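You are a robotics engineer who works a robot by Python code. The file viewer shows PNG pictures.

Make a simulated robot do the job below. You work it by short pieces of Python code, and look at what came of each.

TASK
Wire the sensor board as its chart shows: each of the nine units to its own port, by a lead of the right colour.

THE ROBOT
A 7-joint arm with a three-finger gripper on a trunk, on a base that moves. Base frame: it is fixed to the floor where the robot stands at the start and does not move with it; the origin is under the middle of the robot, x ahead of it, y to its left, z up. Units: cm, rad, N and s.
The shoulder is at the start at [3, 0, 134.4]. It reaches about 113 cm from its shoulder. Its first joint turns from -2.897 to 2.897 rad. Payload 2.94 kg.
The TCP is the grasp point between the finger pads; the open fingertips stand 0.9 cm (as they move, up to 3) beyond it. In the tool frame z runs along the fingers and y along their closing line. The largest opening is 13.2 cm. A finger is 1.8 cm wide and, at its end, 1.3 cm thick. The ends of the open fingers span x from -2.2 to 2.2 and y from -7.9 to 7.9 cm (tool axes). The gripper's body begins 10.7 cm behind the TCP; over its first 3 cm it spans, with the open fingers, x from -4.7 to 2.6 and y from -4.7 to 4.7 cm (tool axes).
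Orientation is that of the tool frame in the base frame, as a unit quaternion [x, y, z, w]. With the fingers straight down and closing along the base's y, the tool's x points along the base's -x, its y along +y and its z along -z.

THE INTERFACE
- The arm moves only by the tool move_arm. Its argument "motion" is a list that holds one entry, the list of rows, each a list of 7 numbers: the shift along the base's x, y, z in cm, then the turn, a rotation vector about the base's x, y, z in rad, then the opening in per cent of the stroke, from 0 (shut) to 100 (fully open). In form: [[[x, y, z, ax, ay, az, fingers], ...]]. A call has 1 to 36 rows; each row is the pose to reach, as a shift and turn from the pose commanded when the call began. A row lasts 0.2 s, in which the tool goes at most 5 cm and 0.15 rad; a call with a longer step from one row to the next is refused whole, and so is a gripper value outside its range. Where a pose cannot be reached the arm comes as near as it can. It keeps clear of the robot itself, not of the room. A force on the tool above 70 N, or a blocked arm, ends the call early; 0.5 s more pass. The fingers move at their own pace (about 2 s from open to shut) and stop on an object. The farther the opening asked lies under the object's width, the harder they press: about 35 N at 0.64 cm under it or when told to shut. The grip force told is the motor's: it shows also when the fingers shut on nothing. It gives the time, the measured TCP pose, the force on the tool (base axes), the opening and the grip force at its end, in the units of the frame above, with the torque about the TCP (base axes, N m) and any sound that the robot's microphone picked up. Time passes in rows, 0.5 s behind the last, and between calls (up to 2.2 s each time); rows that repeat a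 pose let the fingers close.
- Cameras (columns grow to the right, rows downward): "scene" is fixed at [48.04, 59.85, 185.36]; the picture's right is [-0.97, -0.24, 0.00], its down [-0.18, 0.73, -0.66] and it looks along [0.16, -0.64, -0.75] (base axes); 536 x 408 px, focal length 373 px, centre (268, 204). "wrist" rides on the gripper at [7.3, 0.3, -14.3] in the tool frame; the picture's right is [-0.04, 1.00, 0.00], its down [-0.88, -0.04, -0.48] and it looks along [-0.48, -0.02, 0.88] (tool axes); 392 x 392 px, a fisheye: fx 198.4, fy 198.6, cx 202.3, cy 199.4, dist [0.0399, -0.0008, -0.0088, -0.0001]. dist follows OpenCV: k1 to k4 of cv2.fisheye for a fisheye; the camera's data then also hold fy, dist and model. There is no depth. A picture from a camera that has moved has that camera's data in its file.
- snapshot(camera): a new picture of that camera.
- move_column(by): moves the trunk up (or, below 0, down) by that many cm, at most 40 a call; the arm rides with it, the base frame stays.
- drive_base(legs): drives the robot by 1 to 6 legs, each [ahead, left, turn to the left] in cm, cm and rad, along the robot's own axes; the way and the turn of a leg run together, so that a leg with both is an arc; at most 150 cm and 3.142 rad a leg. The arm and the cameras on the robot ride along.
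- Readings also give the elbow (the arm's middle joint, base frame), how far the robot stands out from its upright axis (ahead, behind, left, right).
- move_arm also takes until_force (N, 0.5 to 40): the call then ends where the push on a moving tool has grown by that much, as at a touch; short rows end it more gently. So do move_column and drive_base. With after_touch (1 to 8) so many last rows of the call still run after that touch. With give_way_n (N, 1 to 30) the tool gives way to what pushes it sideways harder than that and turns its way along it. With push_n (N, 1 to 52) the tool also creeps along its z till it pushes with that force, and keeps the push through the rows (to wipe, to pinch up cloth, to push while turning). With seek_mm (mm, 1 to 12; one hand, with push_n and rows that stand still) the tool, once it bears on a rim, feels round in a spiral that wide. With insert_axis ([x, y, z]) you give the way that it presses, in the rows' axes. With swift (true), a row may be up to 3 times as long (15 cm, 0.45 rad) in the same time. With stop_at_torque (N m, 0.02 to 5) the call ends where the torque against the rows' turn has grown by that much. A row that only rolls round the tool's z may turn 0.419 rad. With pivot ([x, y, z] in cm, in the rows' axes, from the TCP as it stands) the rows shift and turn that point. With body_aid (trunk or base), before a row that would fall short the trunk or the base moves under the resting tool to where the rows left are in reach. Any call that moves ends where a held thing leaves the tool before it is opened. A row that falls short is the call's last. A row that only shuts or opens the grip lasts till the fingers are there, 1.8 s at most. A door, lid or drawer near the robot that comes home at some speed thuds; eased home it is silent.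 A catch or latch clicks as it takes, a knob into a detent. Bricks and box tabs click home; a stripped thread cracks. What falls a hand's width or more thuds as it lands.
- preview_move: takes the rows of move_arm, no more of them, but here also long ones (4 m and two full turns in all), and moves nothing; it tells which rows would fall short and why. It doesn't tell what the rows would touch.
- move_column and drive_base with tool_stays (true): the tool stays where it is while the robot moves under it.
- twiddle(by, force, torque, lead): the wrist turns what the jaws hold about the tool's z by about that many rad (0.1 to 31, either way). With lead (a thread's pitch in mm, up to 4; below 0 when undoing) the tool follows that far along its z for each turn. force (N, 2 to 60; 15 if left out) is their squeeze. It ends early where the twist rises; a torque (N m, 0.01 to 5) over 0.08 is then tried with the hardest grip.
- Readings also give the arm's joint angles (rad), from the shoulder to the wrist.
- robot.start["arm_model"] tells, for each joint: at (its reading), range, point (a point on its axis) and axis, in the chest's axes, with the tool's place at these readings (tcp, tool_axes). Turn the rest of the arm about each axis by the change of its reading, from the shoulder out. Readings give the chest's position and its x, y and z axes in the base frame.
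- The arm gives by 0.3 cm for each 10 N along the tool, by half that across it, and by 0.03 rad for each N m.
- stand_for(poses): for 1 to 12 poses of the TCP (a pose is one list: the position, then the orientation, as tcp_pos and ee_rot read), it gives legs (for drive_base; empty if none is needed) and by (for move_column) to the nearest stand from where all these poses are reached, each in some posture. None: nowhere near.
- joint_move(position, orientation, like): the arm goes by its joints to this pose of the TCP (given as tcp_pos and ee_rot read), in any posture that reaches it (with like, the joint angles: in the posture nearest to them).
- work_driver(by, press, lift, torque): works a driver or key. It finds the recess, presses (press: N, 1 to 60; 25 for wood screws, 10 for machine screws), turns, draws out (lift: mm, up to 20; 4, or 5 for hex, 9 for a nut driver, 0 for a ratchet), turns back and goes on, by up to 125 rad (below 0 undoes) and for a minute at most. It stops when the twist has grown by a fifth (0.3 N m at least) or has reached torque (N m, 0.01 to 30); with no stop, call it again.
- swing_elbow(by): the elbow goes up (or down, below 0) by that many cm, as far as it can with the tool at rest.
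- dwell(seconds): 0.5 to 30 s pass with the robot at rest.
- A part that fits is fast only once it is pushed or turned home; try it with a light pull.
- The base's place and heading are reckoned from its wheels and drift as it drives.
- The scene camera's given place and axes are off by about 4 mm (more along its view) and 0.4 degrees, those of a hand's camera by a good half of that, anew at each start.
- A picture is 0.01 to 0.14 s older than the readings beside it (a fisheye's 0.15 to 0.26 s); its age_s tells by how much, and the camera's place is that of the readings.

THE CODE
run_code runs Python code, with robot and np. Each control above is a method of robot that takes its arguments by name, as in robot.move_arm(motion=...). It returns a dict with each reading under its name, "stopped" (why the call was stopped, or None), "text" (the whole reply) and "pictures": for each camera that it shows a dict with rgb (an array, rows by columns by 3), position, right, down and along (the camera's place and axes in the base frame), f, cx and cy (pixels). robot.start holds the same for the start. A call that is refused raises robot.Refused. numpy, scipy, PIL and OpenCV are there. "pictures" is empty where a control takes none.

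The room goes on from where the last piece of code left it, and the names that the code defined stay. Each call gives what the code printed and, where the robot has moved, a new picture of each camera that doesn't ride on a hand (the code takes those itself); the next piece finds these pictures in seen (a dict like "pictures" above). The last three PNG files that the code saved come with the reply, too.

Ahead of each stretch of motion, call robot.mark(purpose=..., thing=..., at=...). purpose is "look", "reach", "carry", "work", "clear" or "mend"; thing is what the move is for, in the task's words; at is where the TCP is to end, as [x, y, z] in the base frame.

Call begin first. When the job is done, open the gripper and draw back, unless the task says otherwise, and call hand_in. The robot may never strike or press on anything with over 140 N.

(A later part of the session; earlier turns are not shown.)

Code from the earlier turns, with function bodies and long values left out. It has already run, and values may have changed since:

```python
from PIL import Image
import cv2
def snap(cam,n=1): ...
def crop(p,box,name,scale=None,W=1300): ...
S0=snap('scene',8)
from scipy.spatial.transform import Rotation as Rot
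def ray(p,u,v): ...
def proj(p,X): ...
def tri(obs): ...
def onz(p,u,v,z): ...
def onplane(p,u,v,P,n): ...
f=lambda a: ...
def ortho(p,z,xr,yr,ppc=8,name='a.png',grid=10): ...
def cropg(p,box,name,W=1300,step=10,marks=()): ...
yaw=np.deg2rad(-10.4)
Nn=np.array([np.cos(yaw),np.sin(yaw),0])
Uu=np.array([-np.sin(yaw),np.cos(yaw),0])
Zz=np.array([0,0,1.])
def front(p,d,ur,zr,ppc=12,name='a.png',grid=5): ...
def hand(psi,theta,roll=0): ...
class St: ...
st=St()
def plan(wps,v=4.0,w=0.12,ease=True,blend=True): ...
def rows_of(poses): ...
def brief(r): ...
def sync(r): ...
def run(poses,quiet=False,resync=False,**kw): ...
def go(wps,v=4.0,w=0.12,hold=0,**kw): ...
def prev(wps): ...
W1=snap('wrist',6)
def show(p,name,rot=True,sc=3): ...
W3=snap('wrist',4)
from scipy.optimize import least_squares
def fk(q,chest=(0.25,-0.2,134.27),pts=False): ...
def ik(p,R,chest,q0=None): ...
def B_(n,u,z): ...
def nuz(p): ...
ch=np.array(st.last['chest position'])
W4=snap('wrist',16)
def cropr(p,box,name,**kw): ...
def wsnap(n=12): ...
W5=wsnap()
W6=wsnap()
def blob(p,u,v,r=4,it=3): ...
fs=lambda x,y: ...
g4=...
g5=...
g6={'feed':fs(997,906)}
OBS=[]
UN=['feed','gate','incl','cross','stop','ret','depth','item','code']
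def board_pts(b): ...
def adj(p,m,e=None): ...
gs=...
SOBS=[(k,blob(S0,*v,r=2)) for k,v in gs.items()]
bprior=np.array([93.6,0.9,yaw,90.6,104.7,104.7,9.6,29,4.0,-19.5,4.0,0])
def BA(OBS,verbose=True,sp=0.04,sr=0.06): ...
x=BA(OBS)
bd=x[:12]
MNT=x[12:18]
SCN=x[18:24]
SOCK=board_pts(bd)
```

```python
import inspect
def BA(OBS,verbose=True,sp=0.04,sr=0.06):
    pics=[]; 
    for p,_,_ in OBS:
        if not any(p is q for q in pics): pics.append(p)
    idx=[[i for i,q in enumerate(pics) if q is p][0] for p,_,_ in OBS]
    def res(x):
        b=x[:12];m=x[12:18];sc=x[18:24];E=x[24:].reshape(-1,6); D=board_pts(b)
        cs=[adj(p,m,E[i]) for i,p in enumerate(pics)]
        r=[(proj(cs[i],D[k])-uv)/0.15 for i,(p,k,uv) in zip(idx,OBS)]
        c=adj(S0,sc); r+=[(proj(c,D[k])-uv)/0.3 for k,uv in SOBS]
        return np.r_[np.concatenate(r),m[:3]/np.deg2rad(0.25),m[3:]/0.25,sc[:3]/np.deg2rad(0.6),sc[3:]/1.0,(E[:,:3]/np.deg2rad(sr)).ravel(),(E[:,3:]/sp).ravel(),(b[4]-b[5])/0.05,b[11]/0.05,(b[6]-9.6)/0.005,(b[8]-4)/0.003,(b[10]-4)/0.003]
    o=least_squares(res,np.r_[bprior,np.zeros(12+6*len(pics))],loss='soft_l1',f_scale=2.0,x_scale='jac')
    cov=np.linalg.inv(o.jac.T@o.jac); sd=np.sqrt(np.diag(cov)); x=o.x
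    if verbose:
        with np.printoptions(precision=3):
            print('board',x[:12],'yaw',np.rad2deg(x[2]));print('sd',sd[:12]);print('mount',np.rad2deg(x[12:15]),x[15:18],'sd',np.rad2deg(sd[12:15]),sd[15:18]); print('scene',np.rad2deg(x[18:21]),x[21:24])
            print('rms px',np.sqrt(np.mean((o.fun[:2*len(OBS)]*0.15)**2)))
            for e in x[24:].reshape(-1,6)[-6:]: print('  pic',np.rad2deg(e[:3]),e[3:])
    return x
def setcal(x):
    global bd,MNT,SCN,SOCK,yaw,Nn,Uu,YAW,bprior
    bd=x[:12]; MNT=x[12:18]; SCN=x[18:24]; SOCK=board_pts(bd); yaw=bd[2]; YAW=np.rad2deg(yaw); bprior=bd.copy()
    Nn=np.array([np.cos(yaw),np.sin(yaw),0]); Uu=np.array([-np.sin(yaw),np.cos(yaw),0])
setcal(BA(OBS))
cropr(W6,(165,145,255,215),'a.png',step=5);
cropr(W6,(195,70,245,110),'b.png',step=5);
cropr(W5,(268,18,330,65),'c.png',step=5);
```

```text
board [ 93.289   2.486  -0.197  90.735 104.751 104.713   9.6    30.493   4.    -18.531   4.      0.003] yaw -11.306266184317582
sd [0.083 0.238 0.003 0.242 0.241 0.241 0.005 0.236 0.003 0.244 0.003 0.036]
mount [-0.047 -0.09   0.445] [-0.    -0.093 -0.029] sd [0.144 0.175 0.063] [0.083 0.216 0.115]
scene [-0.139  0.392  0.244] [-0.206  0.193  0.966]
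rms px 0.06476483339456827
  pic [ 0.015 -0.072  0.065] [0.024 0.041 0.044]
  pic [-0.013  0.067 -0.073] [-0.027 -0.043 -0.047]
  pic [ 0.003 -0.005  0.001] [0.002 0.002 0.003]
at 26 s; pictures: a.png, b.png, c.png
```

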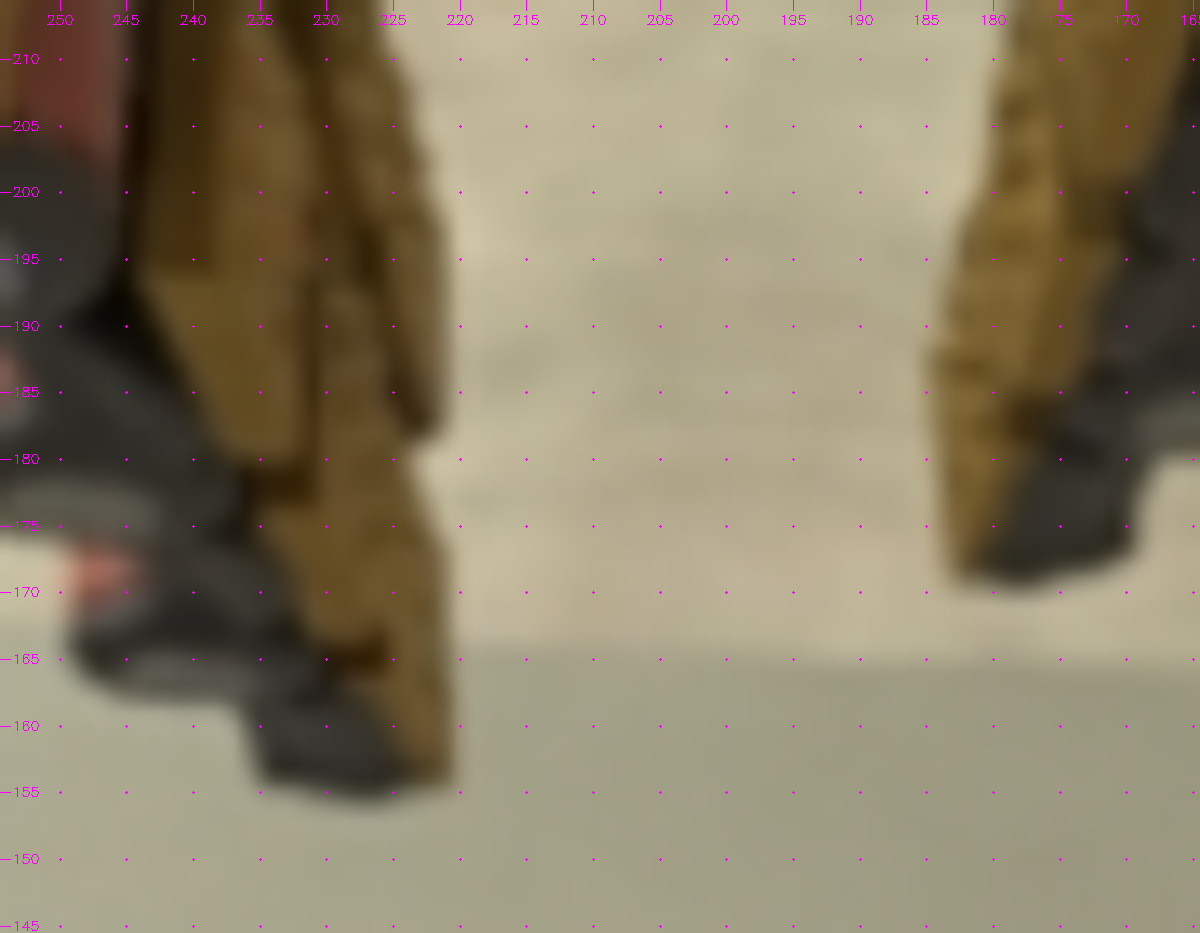

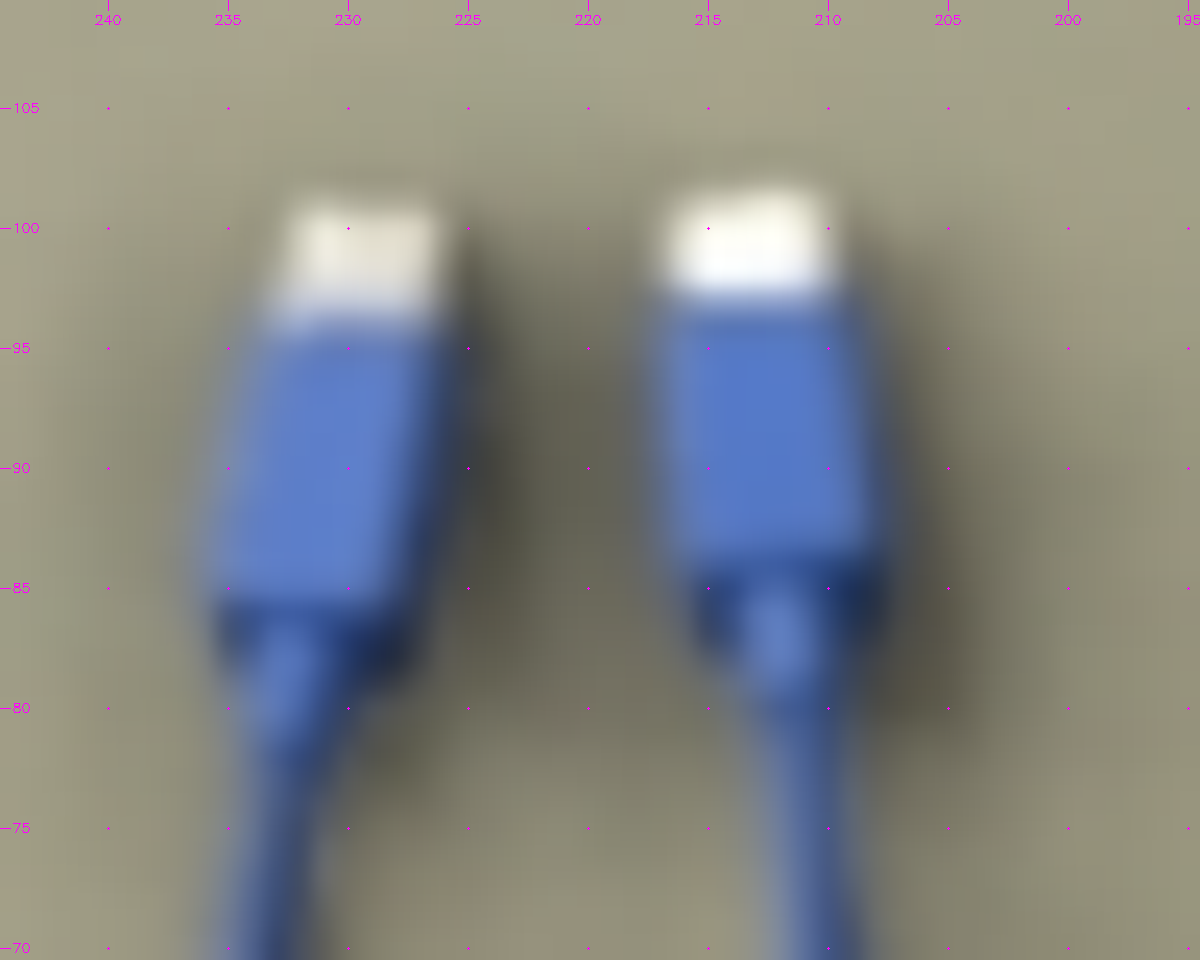

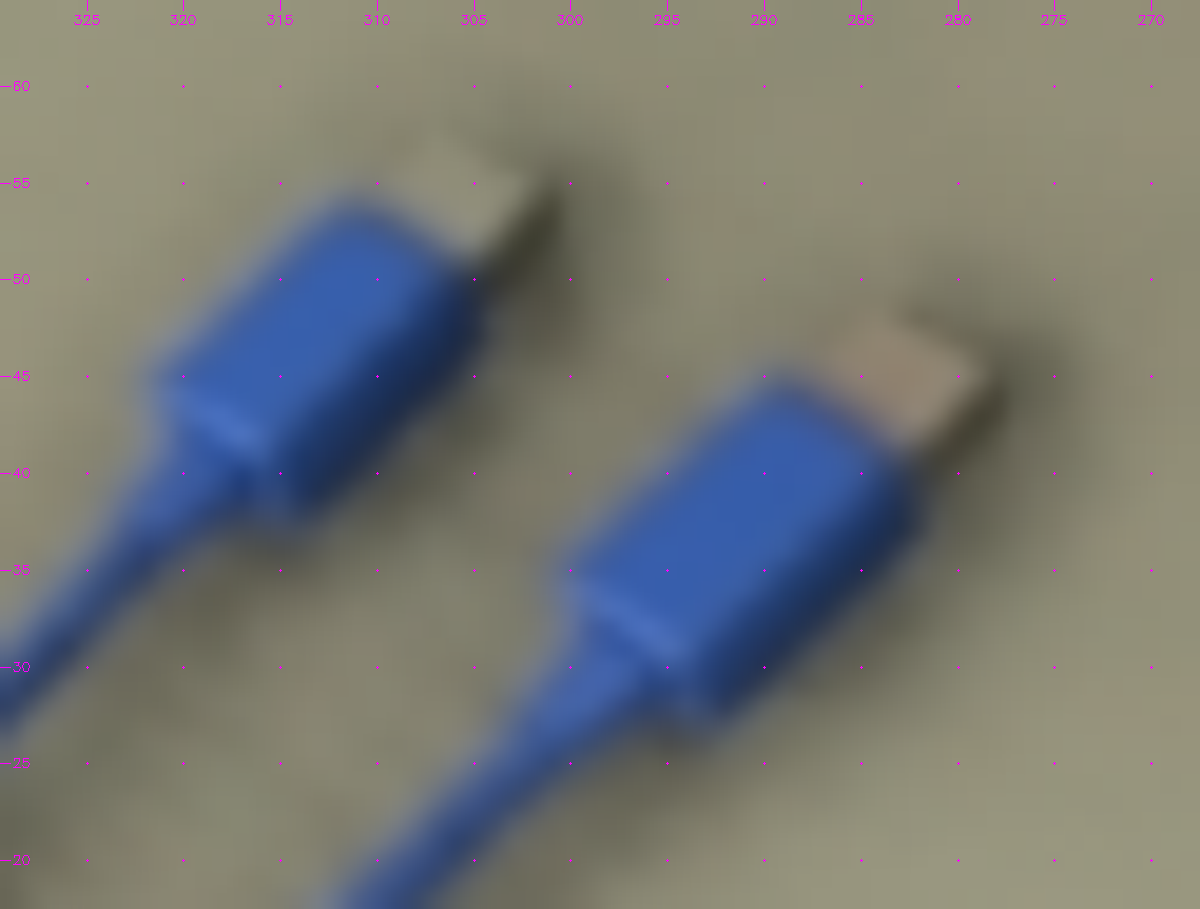

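```python
C=lambda p:adj(p,MNT)
def toolcam(p):
    c=C(p); R=Rot.from_quat(p['quat']).inv(); q=dict(c)
    q.update(position=R.apply(c['position']-p['tcp']),right=R.apply(c['right']),down=R.apply(c['down']),along=R.apply(c['along'])); return q
TC=toolcam(W6); print(TC['position'],toolcam(W5)['position'],TC['along'])
for nm,uv,x in [('rear pair inner corner',(220.5,155.2),2.2),('rear pair outer',(235,155.7),2.2),('single inner',(183.3,170.7),0.9),('single outer',(169.5,172.5),0.9),('front pair corner',(221,181.6),-0.4),('single front',(185,188),-0.9),('rear far corner',(221,172.5),0.4),('front far',(221,197),-2.2)]:
    print(nm,onplane(TC,*uv,[x,0,0],np.array([1.,0,0])))
cropr(W6,(118,10,165,38),'a.png',step=5);
```

```text
[  7.42   0.3  -14.31] [  7.32   0.36 -14.34] [-0.48 -0.02  0.88]
rear pair inner corner [2.2  1.83 4.04]
rear pair outer [2.2  3.17 3.71]
single inner [ 0.9  -1.82  3.77]
single outer [ 0.9  -3.13  3.49]
front pair corner [-0.4   1.81  3.69]
single front [-0.9  -1.8   3.65]
rear far corner [0.4  1.86 4.11]
front far [-2.2   1.81  3.84]
at 26 s; pictures: a.png
```

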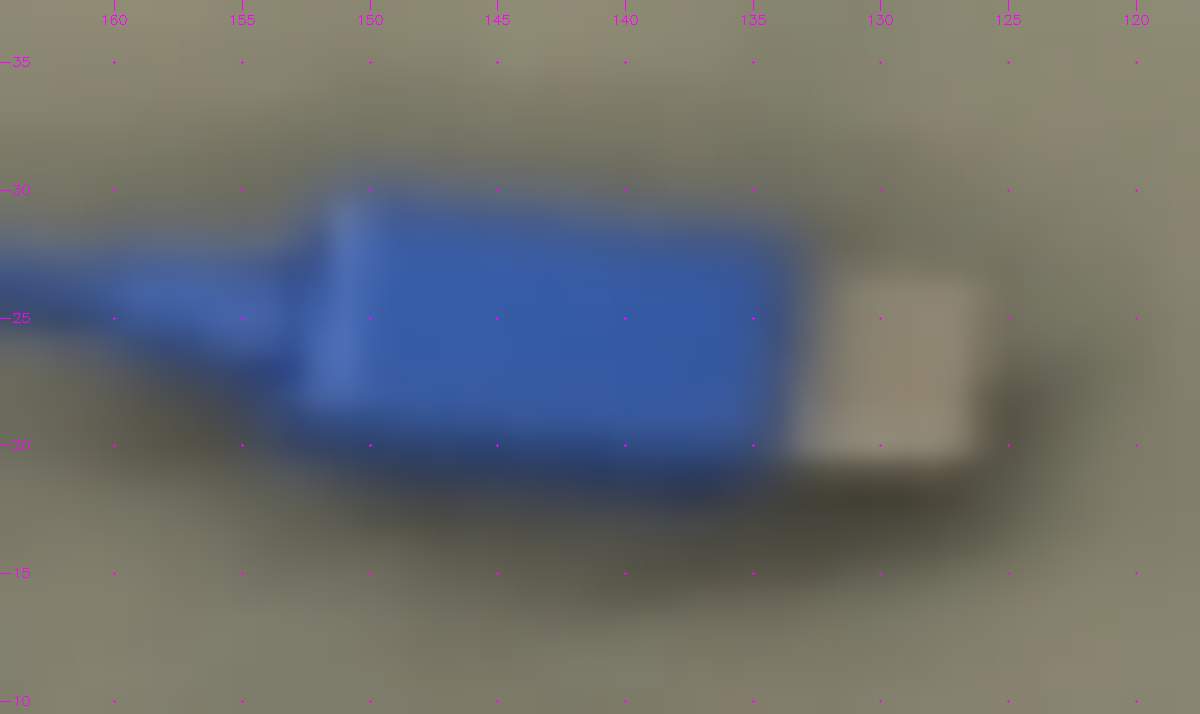

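```python
c5,c6=C(W5),C(W6); cS=adj(S0,SCN)
pts={'tip TL':((306.8,57.7),(126,26.6)),'tip TR':((301.2,55),(126.2,19.4)),'body FL':((311,55.5),(133,28.2)),'body FR':((305.7,51),(133.6,19.6)),
'body BL':((322,44.5),(152,29.8)),'body BR':((315.5,40.5),(152.5,20.8))}
P={}
for k,(a,b) in pts.items():
    P[k],e=tri([(c5,*a),(c6,*b)]); print(k,P[k],np.array(e))
for a,b in [('tip TL','tip TR'),('body FL','body FR'),('body BL','body BR'),('body FL','body BL'),('body FR','body BR'),('tip TR','body FR')]: print(a,b,np.linalg.norm(P[a]-P[b]))
# yellow loop centre line heights from two views
def mask_col(p,col):
    hsv=cv2.cvtColor(p['rgb'],cv2.COLOR_RGB2HSV).astype(int); h,s_,v=hsv[...,0],hsv[...,1],hsv[...,2]
    if col=='y': return (h>17)&(h<32)&(s_>110)&(v>130)
    if col=='b': return (h>100)&(h<125)&(s_>70)
    if col=='r': return ((h<7)|(h>170))&(s_>100)
ims=[]
for z in (84.8,85.0,85.2,85.4):
    a=ortho(c5,z,(74,90),(8,30),30,None,0); b=ortho(c6,z,(74,90),(8,30),30,None,0)
    ims.append(np.stack([a[...,0],b[...,0],b[...,0]],-1))
Image.fromarray(np.vstack([np.hstack(ims[:2]),np.hstack(ims[2:])])).save('a.png')
```

```text
tip TL [87.16 16.88 86.04] [0.02 0.02]
tip TR [86.89 15.79 85.88] [0. 0.]
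body FL [86.19 17.25 86.48] [0.09 0.09]
body FR [85.73 16.07 86.24] [0.03 0.03]
body BL [83.49 18.12 86.72] [0.04 0.04]
body BR [83.14 16.81 86.57] [0. 0.]
tip TL tip TR 1.1341941676736271
body FL body FR 1.2840402995495737
body BL body BR 1.361643370854657
body FL body BL 2.8444009040525535
body FR body BR 2.721154508667759
tip TR body FR 1.241752728426657
at 26 s; pictures: a.png
```

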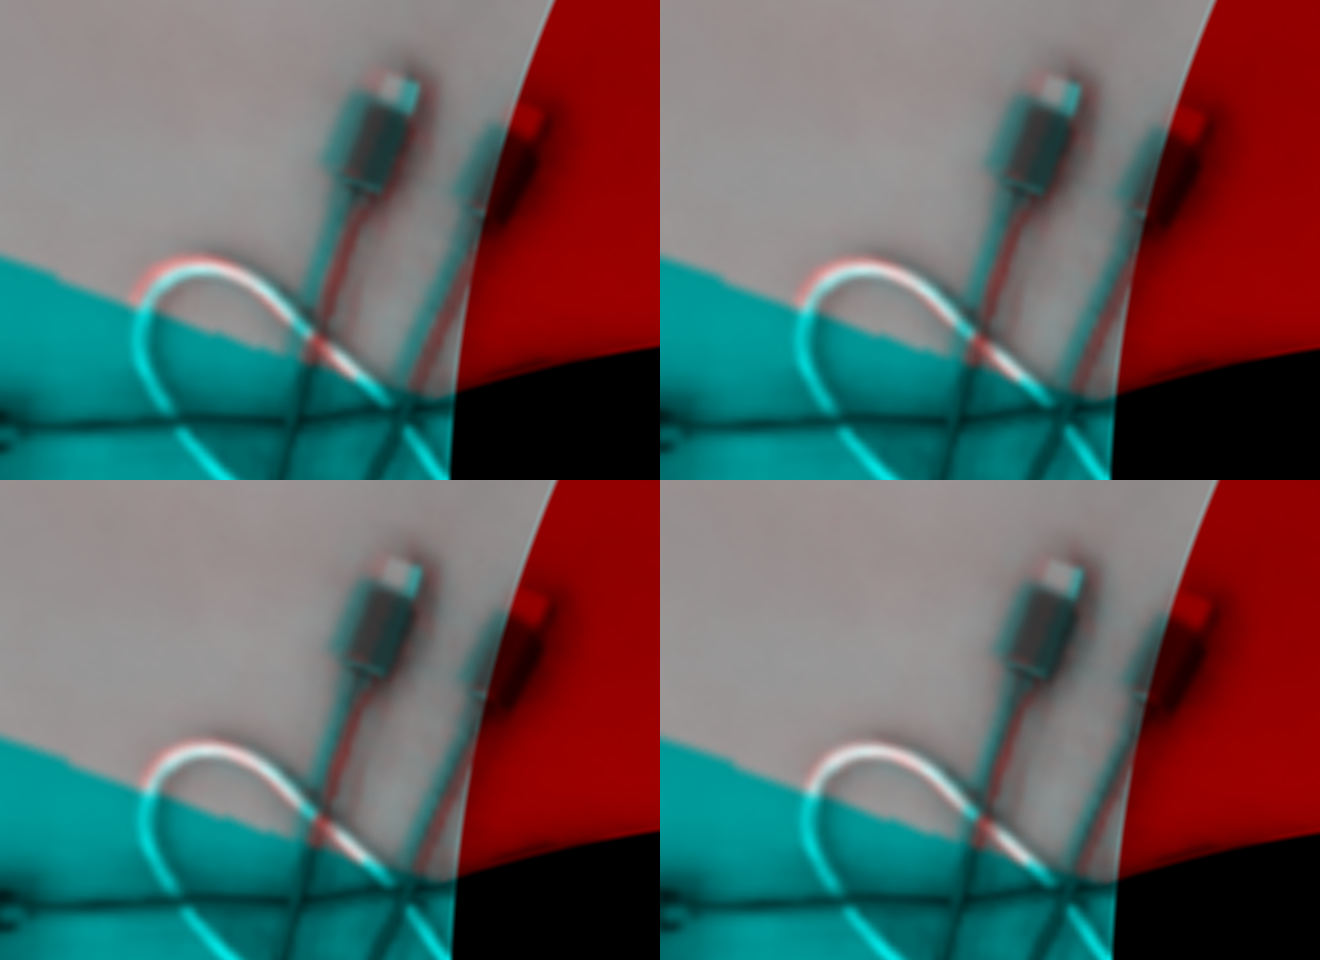

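```python
print('board top',[nuz(onplane(cS,u,v,98.3*Nn,Nn)) for u,v in [(100,66),(190,7)]])
print('table back/left corners',nuz(onz(c6,*fs(1030,679),85)),nuz(onz(c6,*fs(357,667),85)),'wall foot',nuz(onz(c6,*fs(765,675),0)),nuz(onz(c6,*fs(735,570),0)))
zt=np.sin(np.deg2rad(35))*Nn-np.cos(np.deg2rad(35))*Zz; fl=np.cos(np.deg2rad(35))*Nn+np.sin(np.deg2rad(35))*Zz
a=np.deg2rad(45); xt=np.cos(a)*fl-np.sin(a)*Uu
Rb=Rot.from_matrix(np.array([xt,np.cross(zt,xt),zt]).T)
A=(B_(82,20,152),Rot.from_rotvec((Rb*st.R.inv()).as_rotvec()*0.75)*st.R,26); B=(B_(107,8,154),Rb,26)
r=prev([A,B])
q,e=ik(B[0],Rb,ch,np.array([0.1,0.6,0.3,0.7,0,0.9,-2.3])); print(q,e,[nuz(j) for j in fk(q,ch,True)[2]])
```

```text
board top [array([ 98.3 ,  16.15, 144.54]), array([ 98.3 , -18.36, 144.21])]
table back/left corners [114.13  69.42  85.  ] [45.76 69.29 85.  ] wall foot [116.88 191.59  -0.  ] [117.12 275.04   0.  ]
would fall short: row 8, 9, 10, 11, 12, 13, 14, 15, 16, 17 (row 8: joint 3, 5 at its end (1 is at the shoulder); short by 4.9 cm and 0.122 rad; another posture of the arm reaches the last pose; with body_aid the robot looks for a place from which the rows are in reach)
[ 0.04  0.51  0.25  0.71 -0.1   1.07 -2.18] 3.475313394093006e-05 [array([ 22.67,  -2.94, 116.69]), array([ 22.61,  -2.92, 134.49]), array([ 33.38,  -1.19, 154.01]), array([ 51.52,   1.68, 167.44]), array([ 64.06,   3.66, 172.97]), array([ 91.63,   8.  , 175.96]), array([ 95.65,   7.99, 170.22])]
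at 26 s; pictures: scene
```

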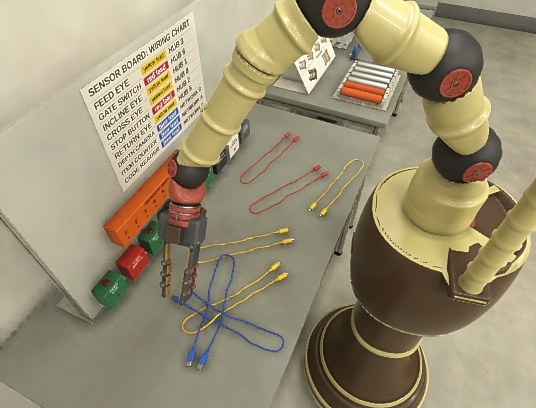

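```python
pA=B_(78,14,152); RA=Rot.from_rotvec((Rb*st.R.inv()).as_rotvec()*0.75)*st.R
qA,e=ik(pA,RA,ch,np.array([0,0.0,0.3,1.2,0,1.2,-2.0])); print(qA,e)
qc=np.array(st.last['joint angles'])
for t in np.linspace(0,1,11):
    p_,R_=fk(qc+(qA-qc)*t,ch); print(round(t,1),nuz(p_+R_.apply([0,0,3])),nuz(p_+R_.apply([8.5,0,-15])))
```

```text
[-0.1  -0.17  0.41  1.45 -0.01  1.03 -1.9 ] 6.249442678287804e-05
0.0 [ 70.35  40.29 108.31] [ 73.12  23.08 117.92]
0.1 [ 79.62  40.6  113.83] [ 78.62  22.96 123.  ]
0.2 [ 87.58  38.39 120.15] [ 82.89  21.28 129.18]
0.3 [ 93.54  34.16 126.5 ] [ 85.49  18.48 135.75]
0.4 [ 97.11  28.72 132.24] [ 86.4   15.18 142.15]
0.5 [ 98.25  23.01 136.93] [ 85.94  11.94 148.  ]
0.6 [ 97.17  17.94 140.43] [ 84.61   9.13 153.12]
0.7 [ 94.29  14.26 142.93] [ 82.85   6.94 157.48]
0.8 [ 90.08  12.43 144.85] [ 80.94   5.51 161.12]
0.9 [ 84.94  12.54 146.76] [ 78.98   4.93 164.17]
1.0 [ 79.17  14.34 149.26] [ 76.89   5.37 166.88]
at 26 s; pictures: none, as the robot has not moved
```

```python
W6b=snap('wrist',24); W6['rgb']=W6b['rgb']
cropr(W6,(165,0,262,70),'a.png',W=1400);
cropg(S0,(178,280,240,340),'b.png',W=1100);
def orthoB(p,z,nr,ur,ppc=10,name='a.png',grid=5,lab=10):
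    ns=np.arange(nr[1],nr[0],-1/ppc); us=np.arange(ur[1],ur[0],-1/ppc)
    U,N=np.meshgrid(us,ns); P=N[...,None]*Nn+U[...,None]*Uu+z*Zz
    uv=proj(p,P).astype(np.float32)
    im=np.ascontiguousarray(cv2.remap(p['rgb'],uv[...,0],uv[...,1],cv2.INTER_CUBIC))
    if grid:
        for n in np.arange(np.ceil(nr[0]/grid)*grid,nr[1],grid):
            r=int(round((nr[1]-n)*ppc)); cv2.putText(im,'%g'%n,(2,r+4),0,0.45,(255,0,255),1)
            for u in np.arange(np.ceil(ur[0]/grid)*grid,ur[1],grid):
                cv2.circle(im,(int(round((ur[1]-u)*ppc)),r),1,(255,0,255),-1)
        for u in np.arange(np.ceil(ur[0]/grid)*grid,ur[1],grid):
            cv2.putText(im,'%g'%u,(int((ur[1]-u)*ppc)-10,14),0,0.45,(255,0,255),1)
    if name: Image.fromarray(im).save(name)
    return im
orthoB(cS,85.5,(42,102),(-62,58),12,'c.png');
```

```text
at 26 s; pictures: a.png, b.png, c.png
```

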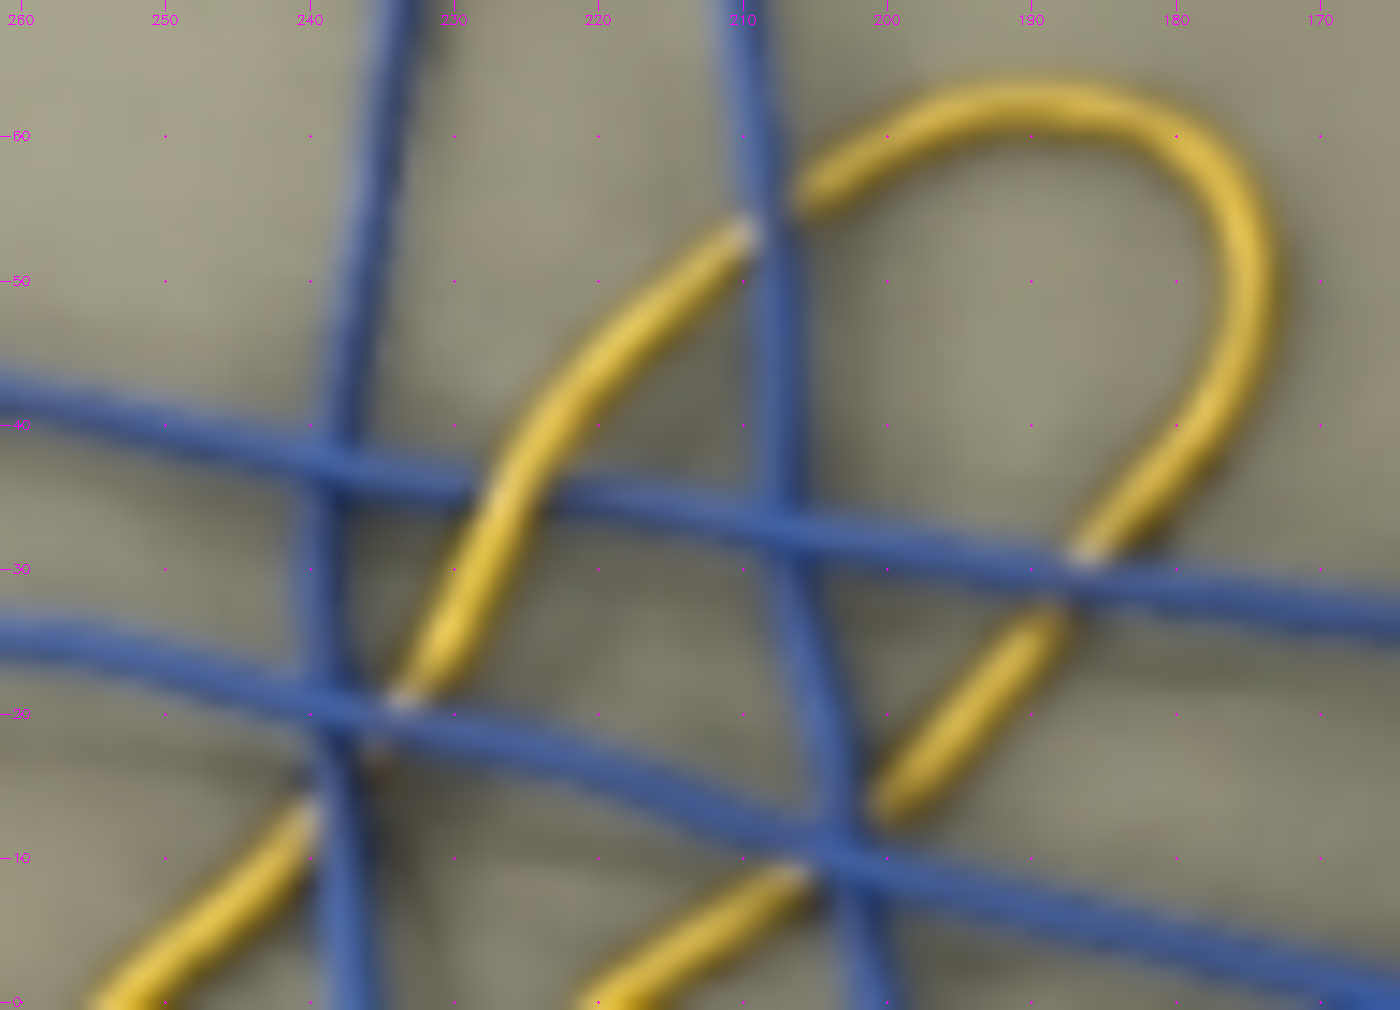

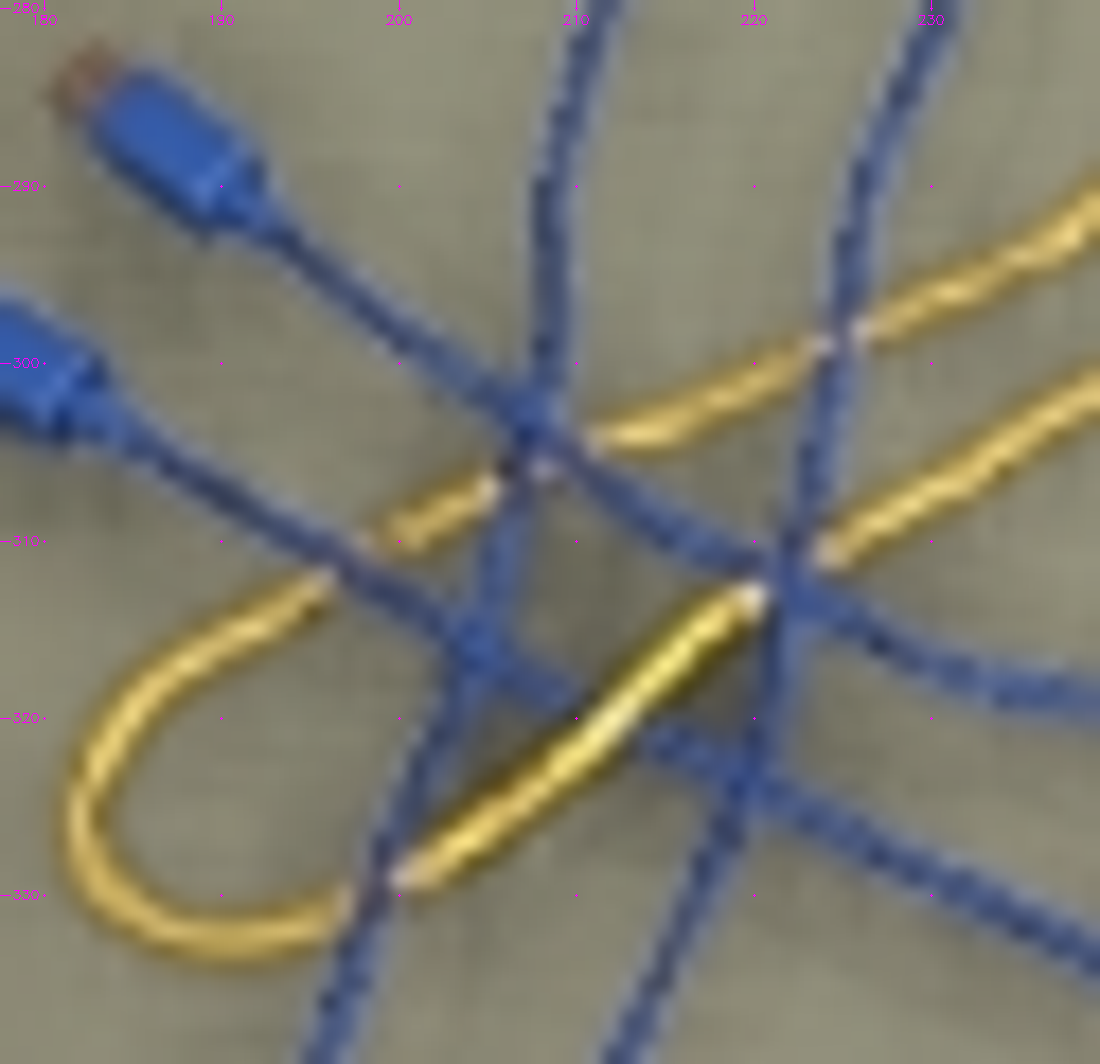

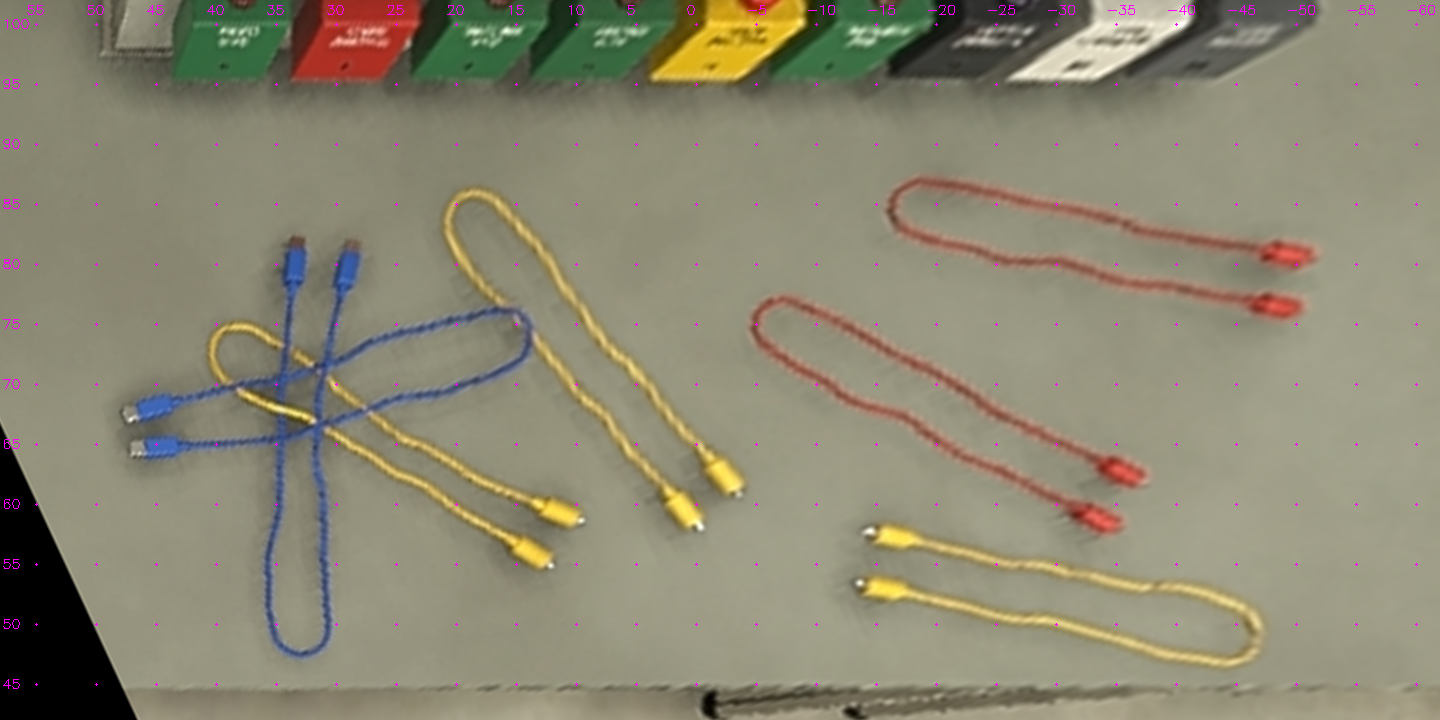

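```python
ZT=85.0; TIP=2.9; TH=14.0
def hv(psi): a=np.deg2rad(psi); return np.array([np.cos(a),np.sin(a),0])
def grasp_pose(F,psi,back=0.15,clr=0.08,th=TH):
    R=hand(psi,th); t=np.deg2rad(th)
    c=np.array(F,float)-(back+2.2*np.cos(t))*hv(psi); c[2]=ZT+clr+2.2*np.sin(t)
    return c-R.apply([0,0,TIP]),R
F=B_(61.2,-3.2,85.8); psi=YAW-141
pg,Rg=grasp_pose(F,psi); pA=pg+[0,0,12]
qA,e=ik(pA,Rg,ch); print(pg,qA,e)
qc=np.array(st.last['joint angles'])
for t in np.linspace(0,1,11):
    p_,R_=fk(qc+(qA-qc)*t,ch); print(round(t,1),nuz(p_+R_.apply([0,0,3])),nuz(p_+R_.apply([8.5,0,-15])))
```

```text
[ 62.03 -13.75  88.43] [ 0.07  0.2   0.91  1.63 -0.22  0.62  2.78] 0.0001419977634746902
0.0 [ 70.35  40.29 108.31] [ 73.12  23.08 117.92]
0.1 [ 75.58  38.35 107.93] [ 72.12  21.21 117.44]
0.2 [ 80.19  34.7  107.29] [ 71.07  19.94 117.06]
0.3 [ 83.64  29.63 106.32] [ 70.31  19.18 116.78]
0.4 [ 85.52  23.59 105.03] [ 70.08  18.67 116.59]
0.5 [ 85.56  17.15 103.49] [ 70.45  18.06 116.41]
0.6 [ 83.71  10.92 101.82] [ 71.32  17.01 116.15]
0.7 [ 80.12   5.49 100.2 ] [ 72.38  15.26 115.72]
0.8 [75.11  1.36 98.81] [ 73.23  12.76 115.03]
0.9 [69.2  -1.11 97.86] [ 73.47   9.61 114.08]
1.0 [62.96 -1.78 97.52] [ 72.75   6.15 112.92]
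at 26 s; pictures: none, as the robot has not moved
```

```python
L=lambda a:[float(x) for x in a]
robot.mark(purpose='reach',thing='yellow lead for the cross eye, first plug',at=L(pg))
r=robot.joint_move(position=L(pA),orientation=L(Rg.as_quat()),like=L(qA)); brief(r); st.last=r; st.p=pA.copy(); st.R=Rg
print(np.array(r['tcp_pos'])-pA)
Wa=wsnap(); show(Wa,'a.png')
uv=proj(C(Wa),F); print(uv)
cropr(Wa,(uv[0]-50,uv[1]-50,uv[0]+40,uv[1]+25),'b.png',step=5,marks=[uv]);
```

```text
t 29.2 tcp [61.96, -13.7, 100.48] F [-0.6, 0.0, 1.2] T [0.02, 0.05, -0.01] w 3.39 gf 0.1 stop None
   q [0.08, 0.267, 0.771, 1.747, -0.241, 0.576, 2.796] elbow [49.23, -9.0, 164.19] chest [19.49, -6.94, 134.58] 
[-0.07  0.05  0.05]
[202.04 145.4 ]
at 29 s; pictures: scene, a.png, b.png
```

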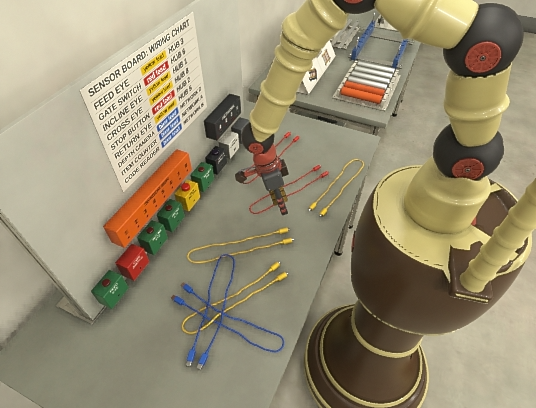

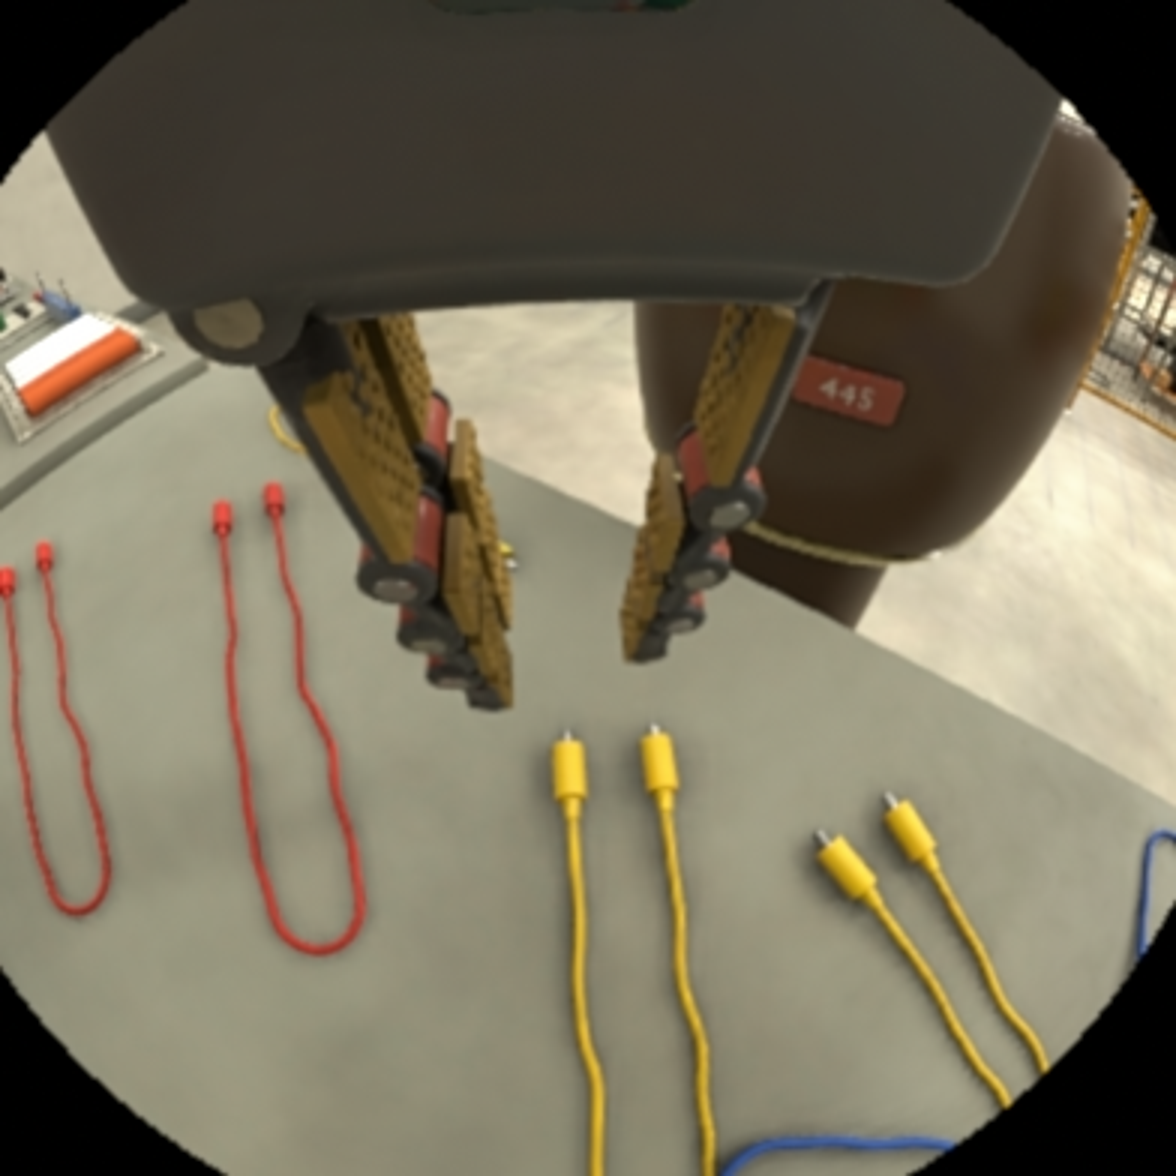

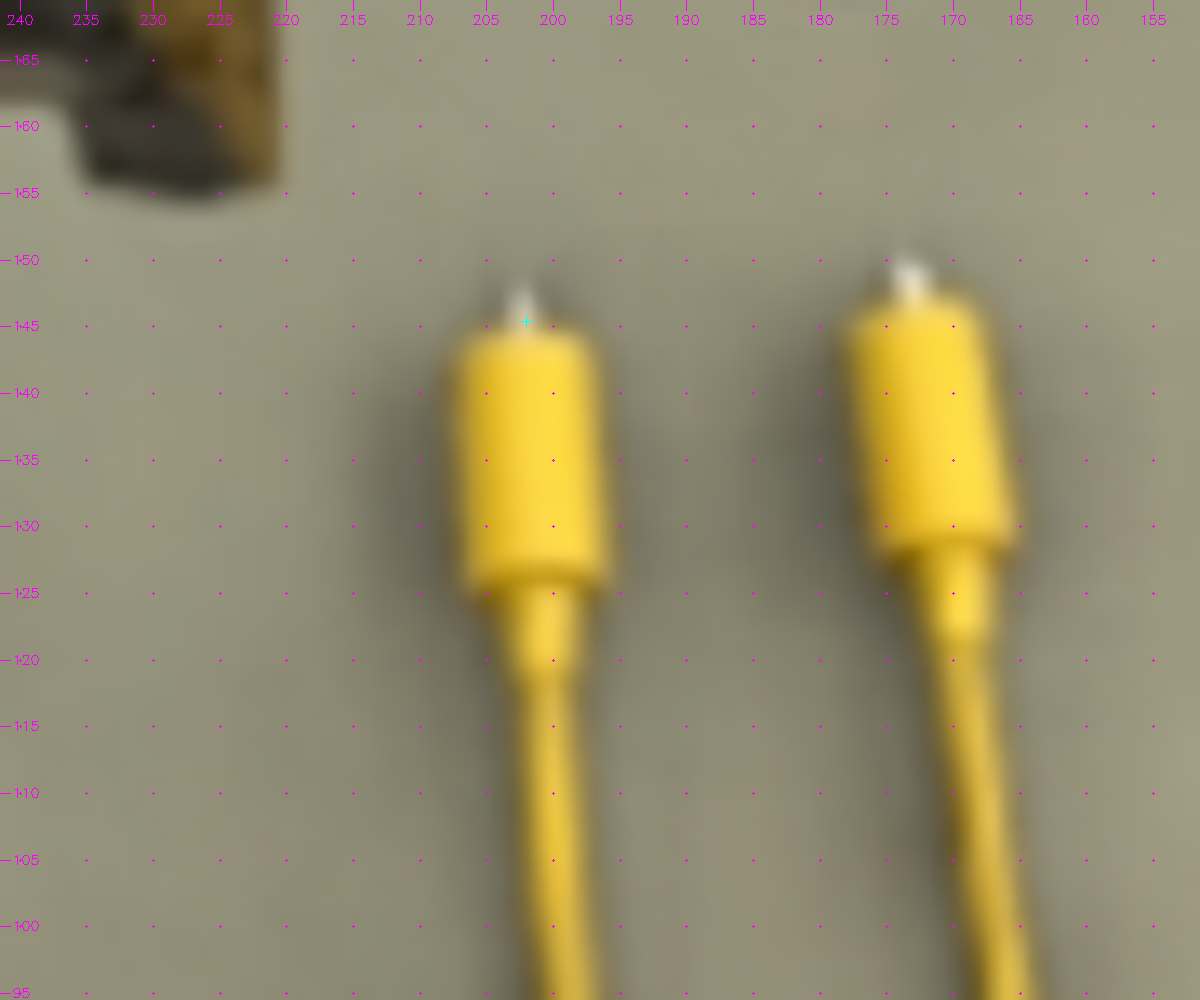

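```python
cropr(W4,(270,150,310,225),'a.png',step=5,W=1000);
cropr(W4,(100,172,140,230),'b.png',step=5,W=1000);
for nm,uv in [('pair rear',(280.6,162)),('pair rear far',(279.5,180)),('pair front near',(278,190)),('pair front far',(275.7,204)),('single rear',(125,183.5)),('single front',(129.3,200))]:
    print(nm,onplane(TC,*uv,[0,0,0.9],np.array([0,0,1.])))
```

```text
pair rear [2.42 6.64 0.9 ]
pair rear far [0.78 6.72 0.9 ]
pair front near [-0.19  6.7   0.9 ]
pair front far [-1.62  6.67  0.9 ]
single rear [ 1.12 -6.73  0.9 ]
single front [-0.52 -6.69  0.9 ]
at 29 s; pictures: a.png, b.png
```

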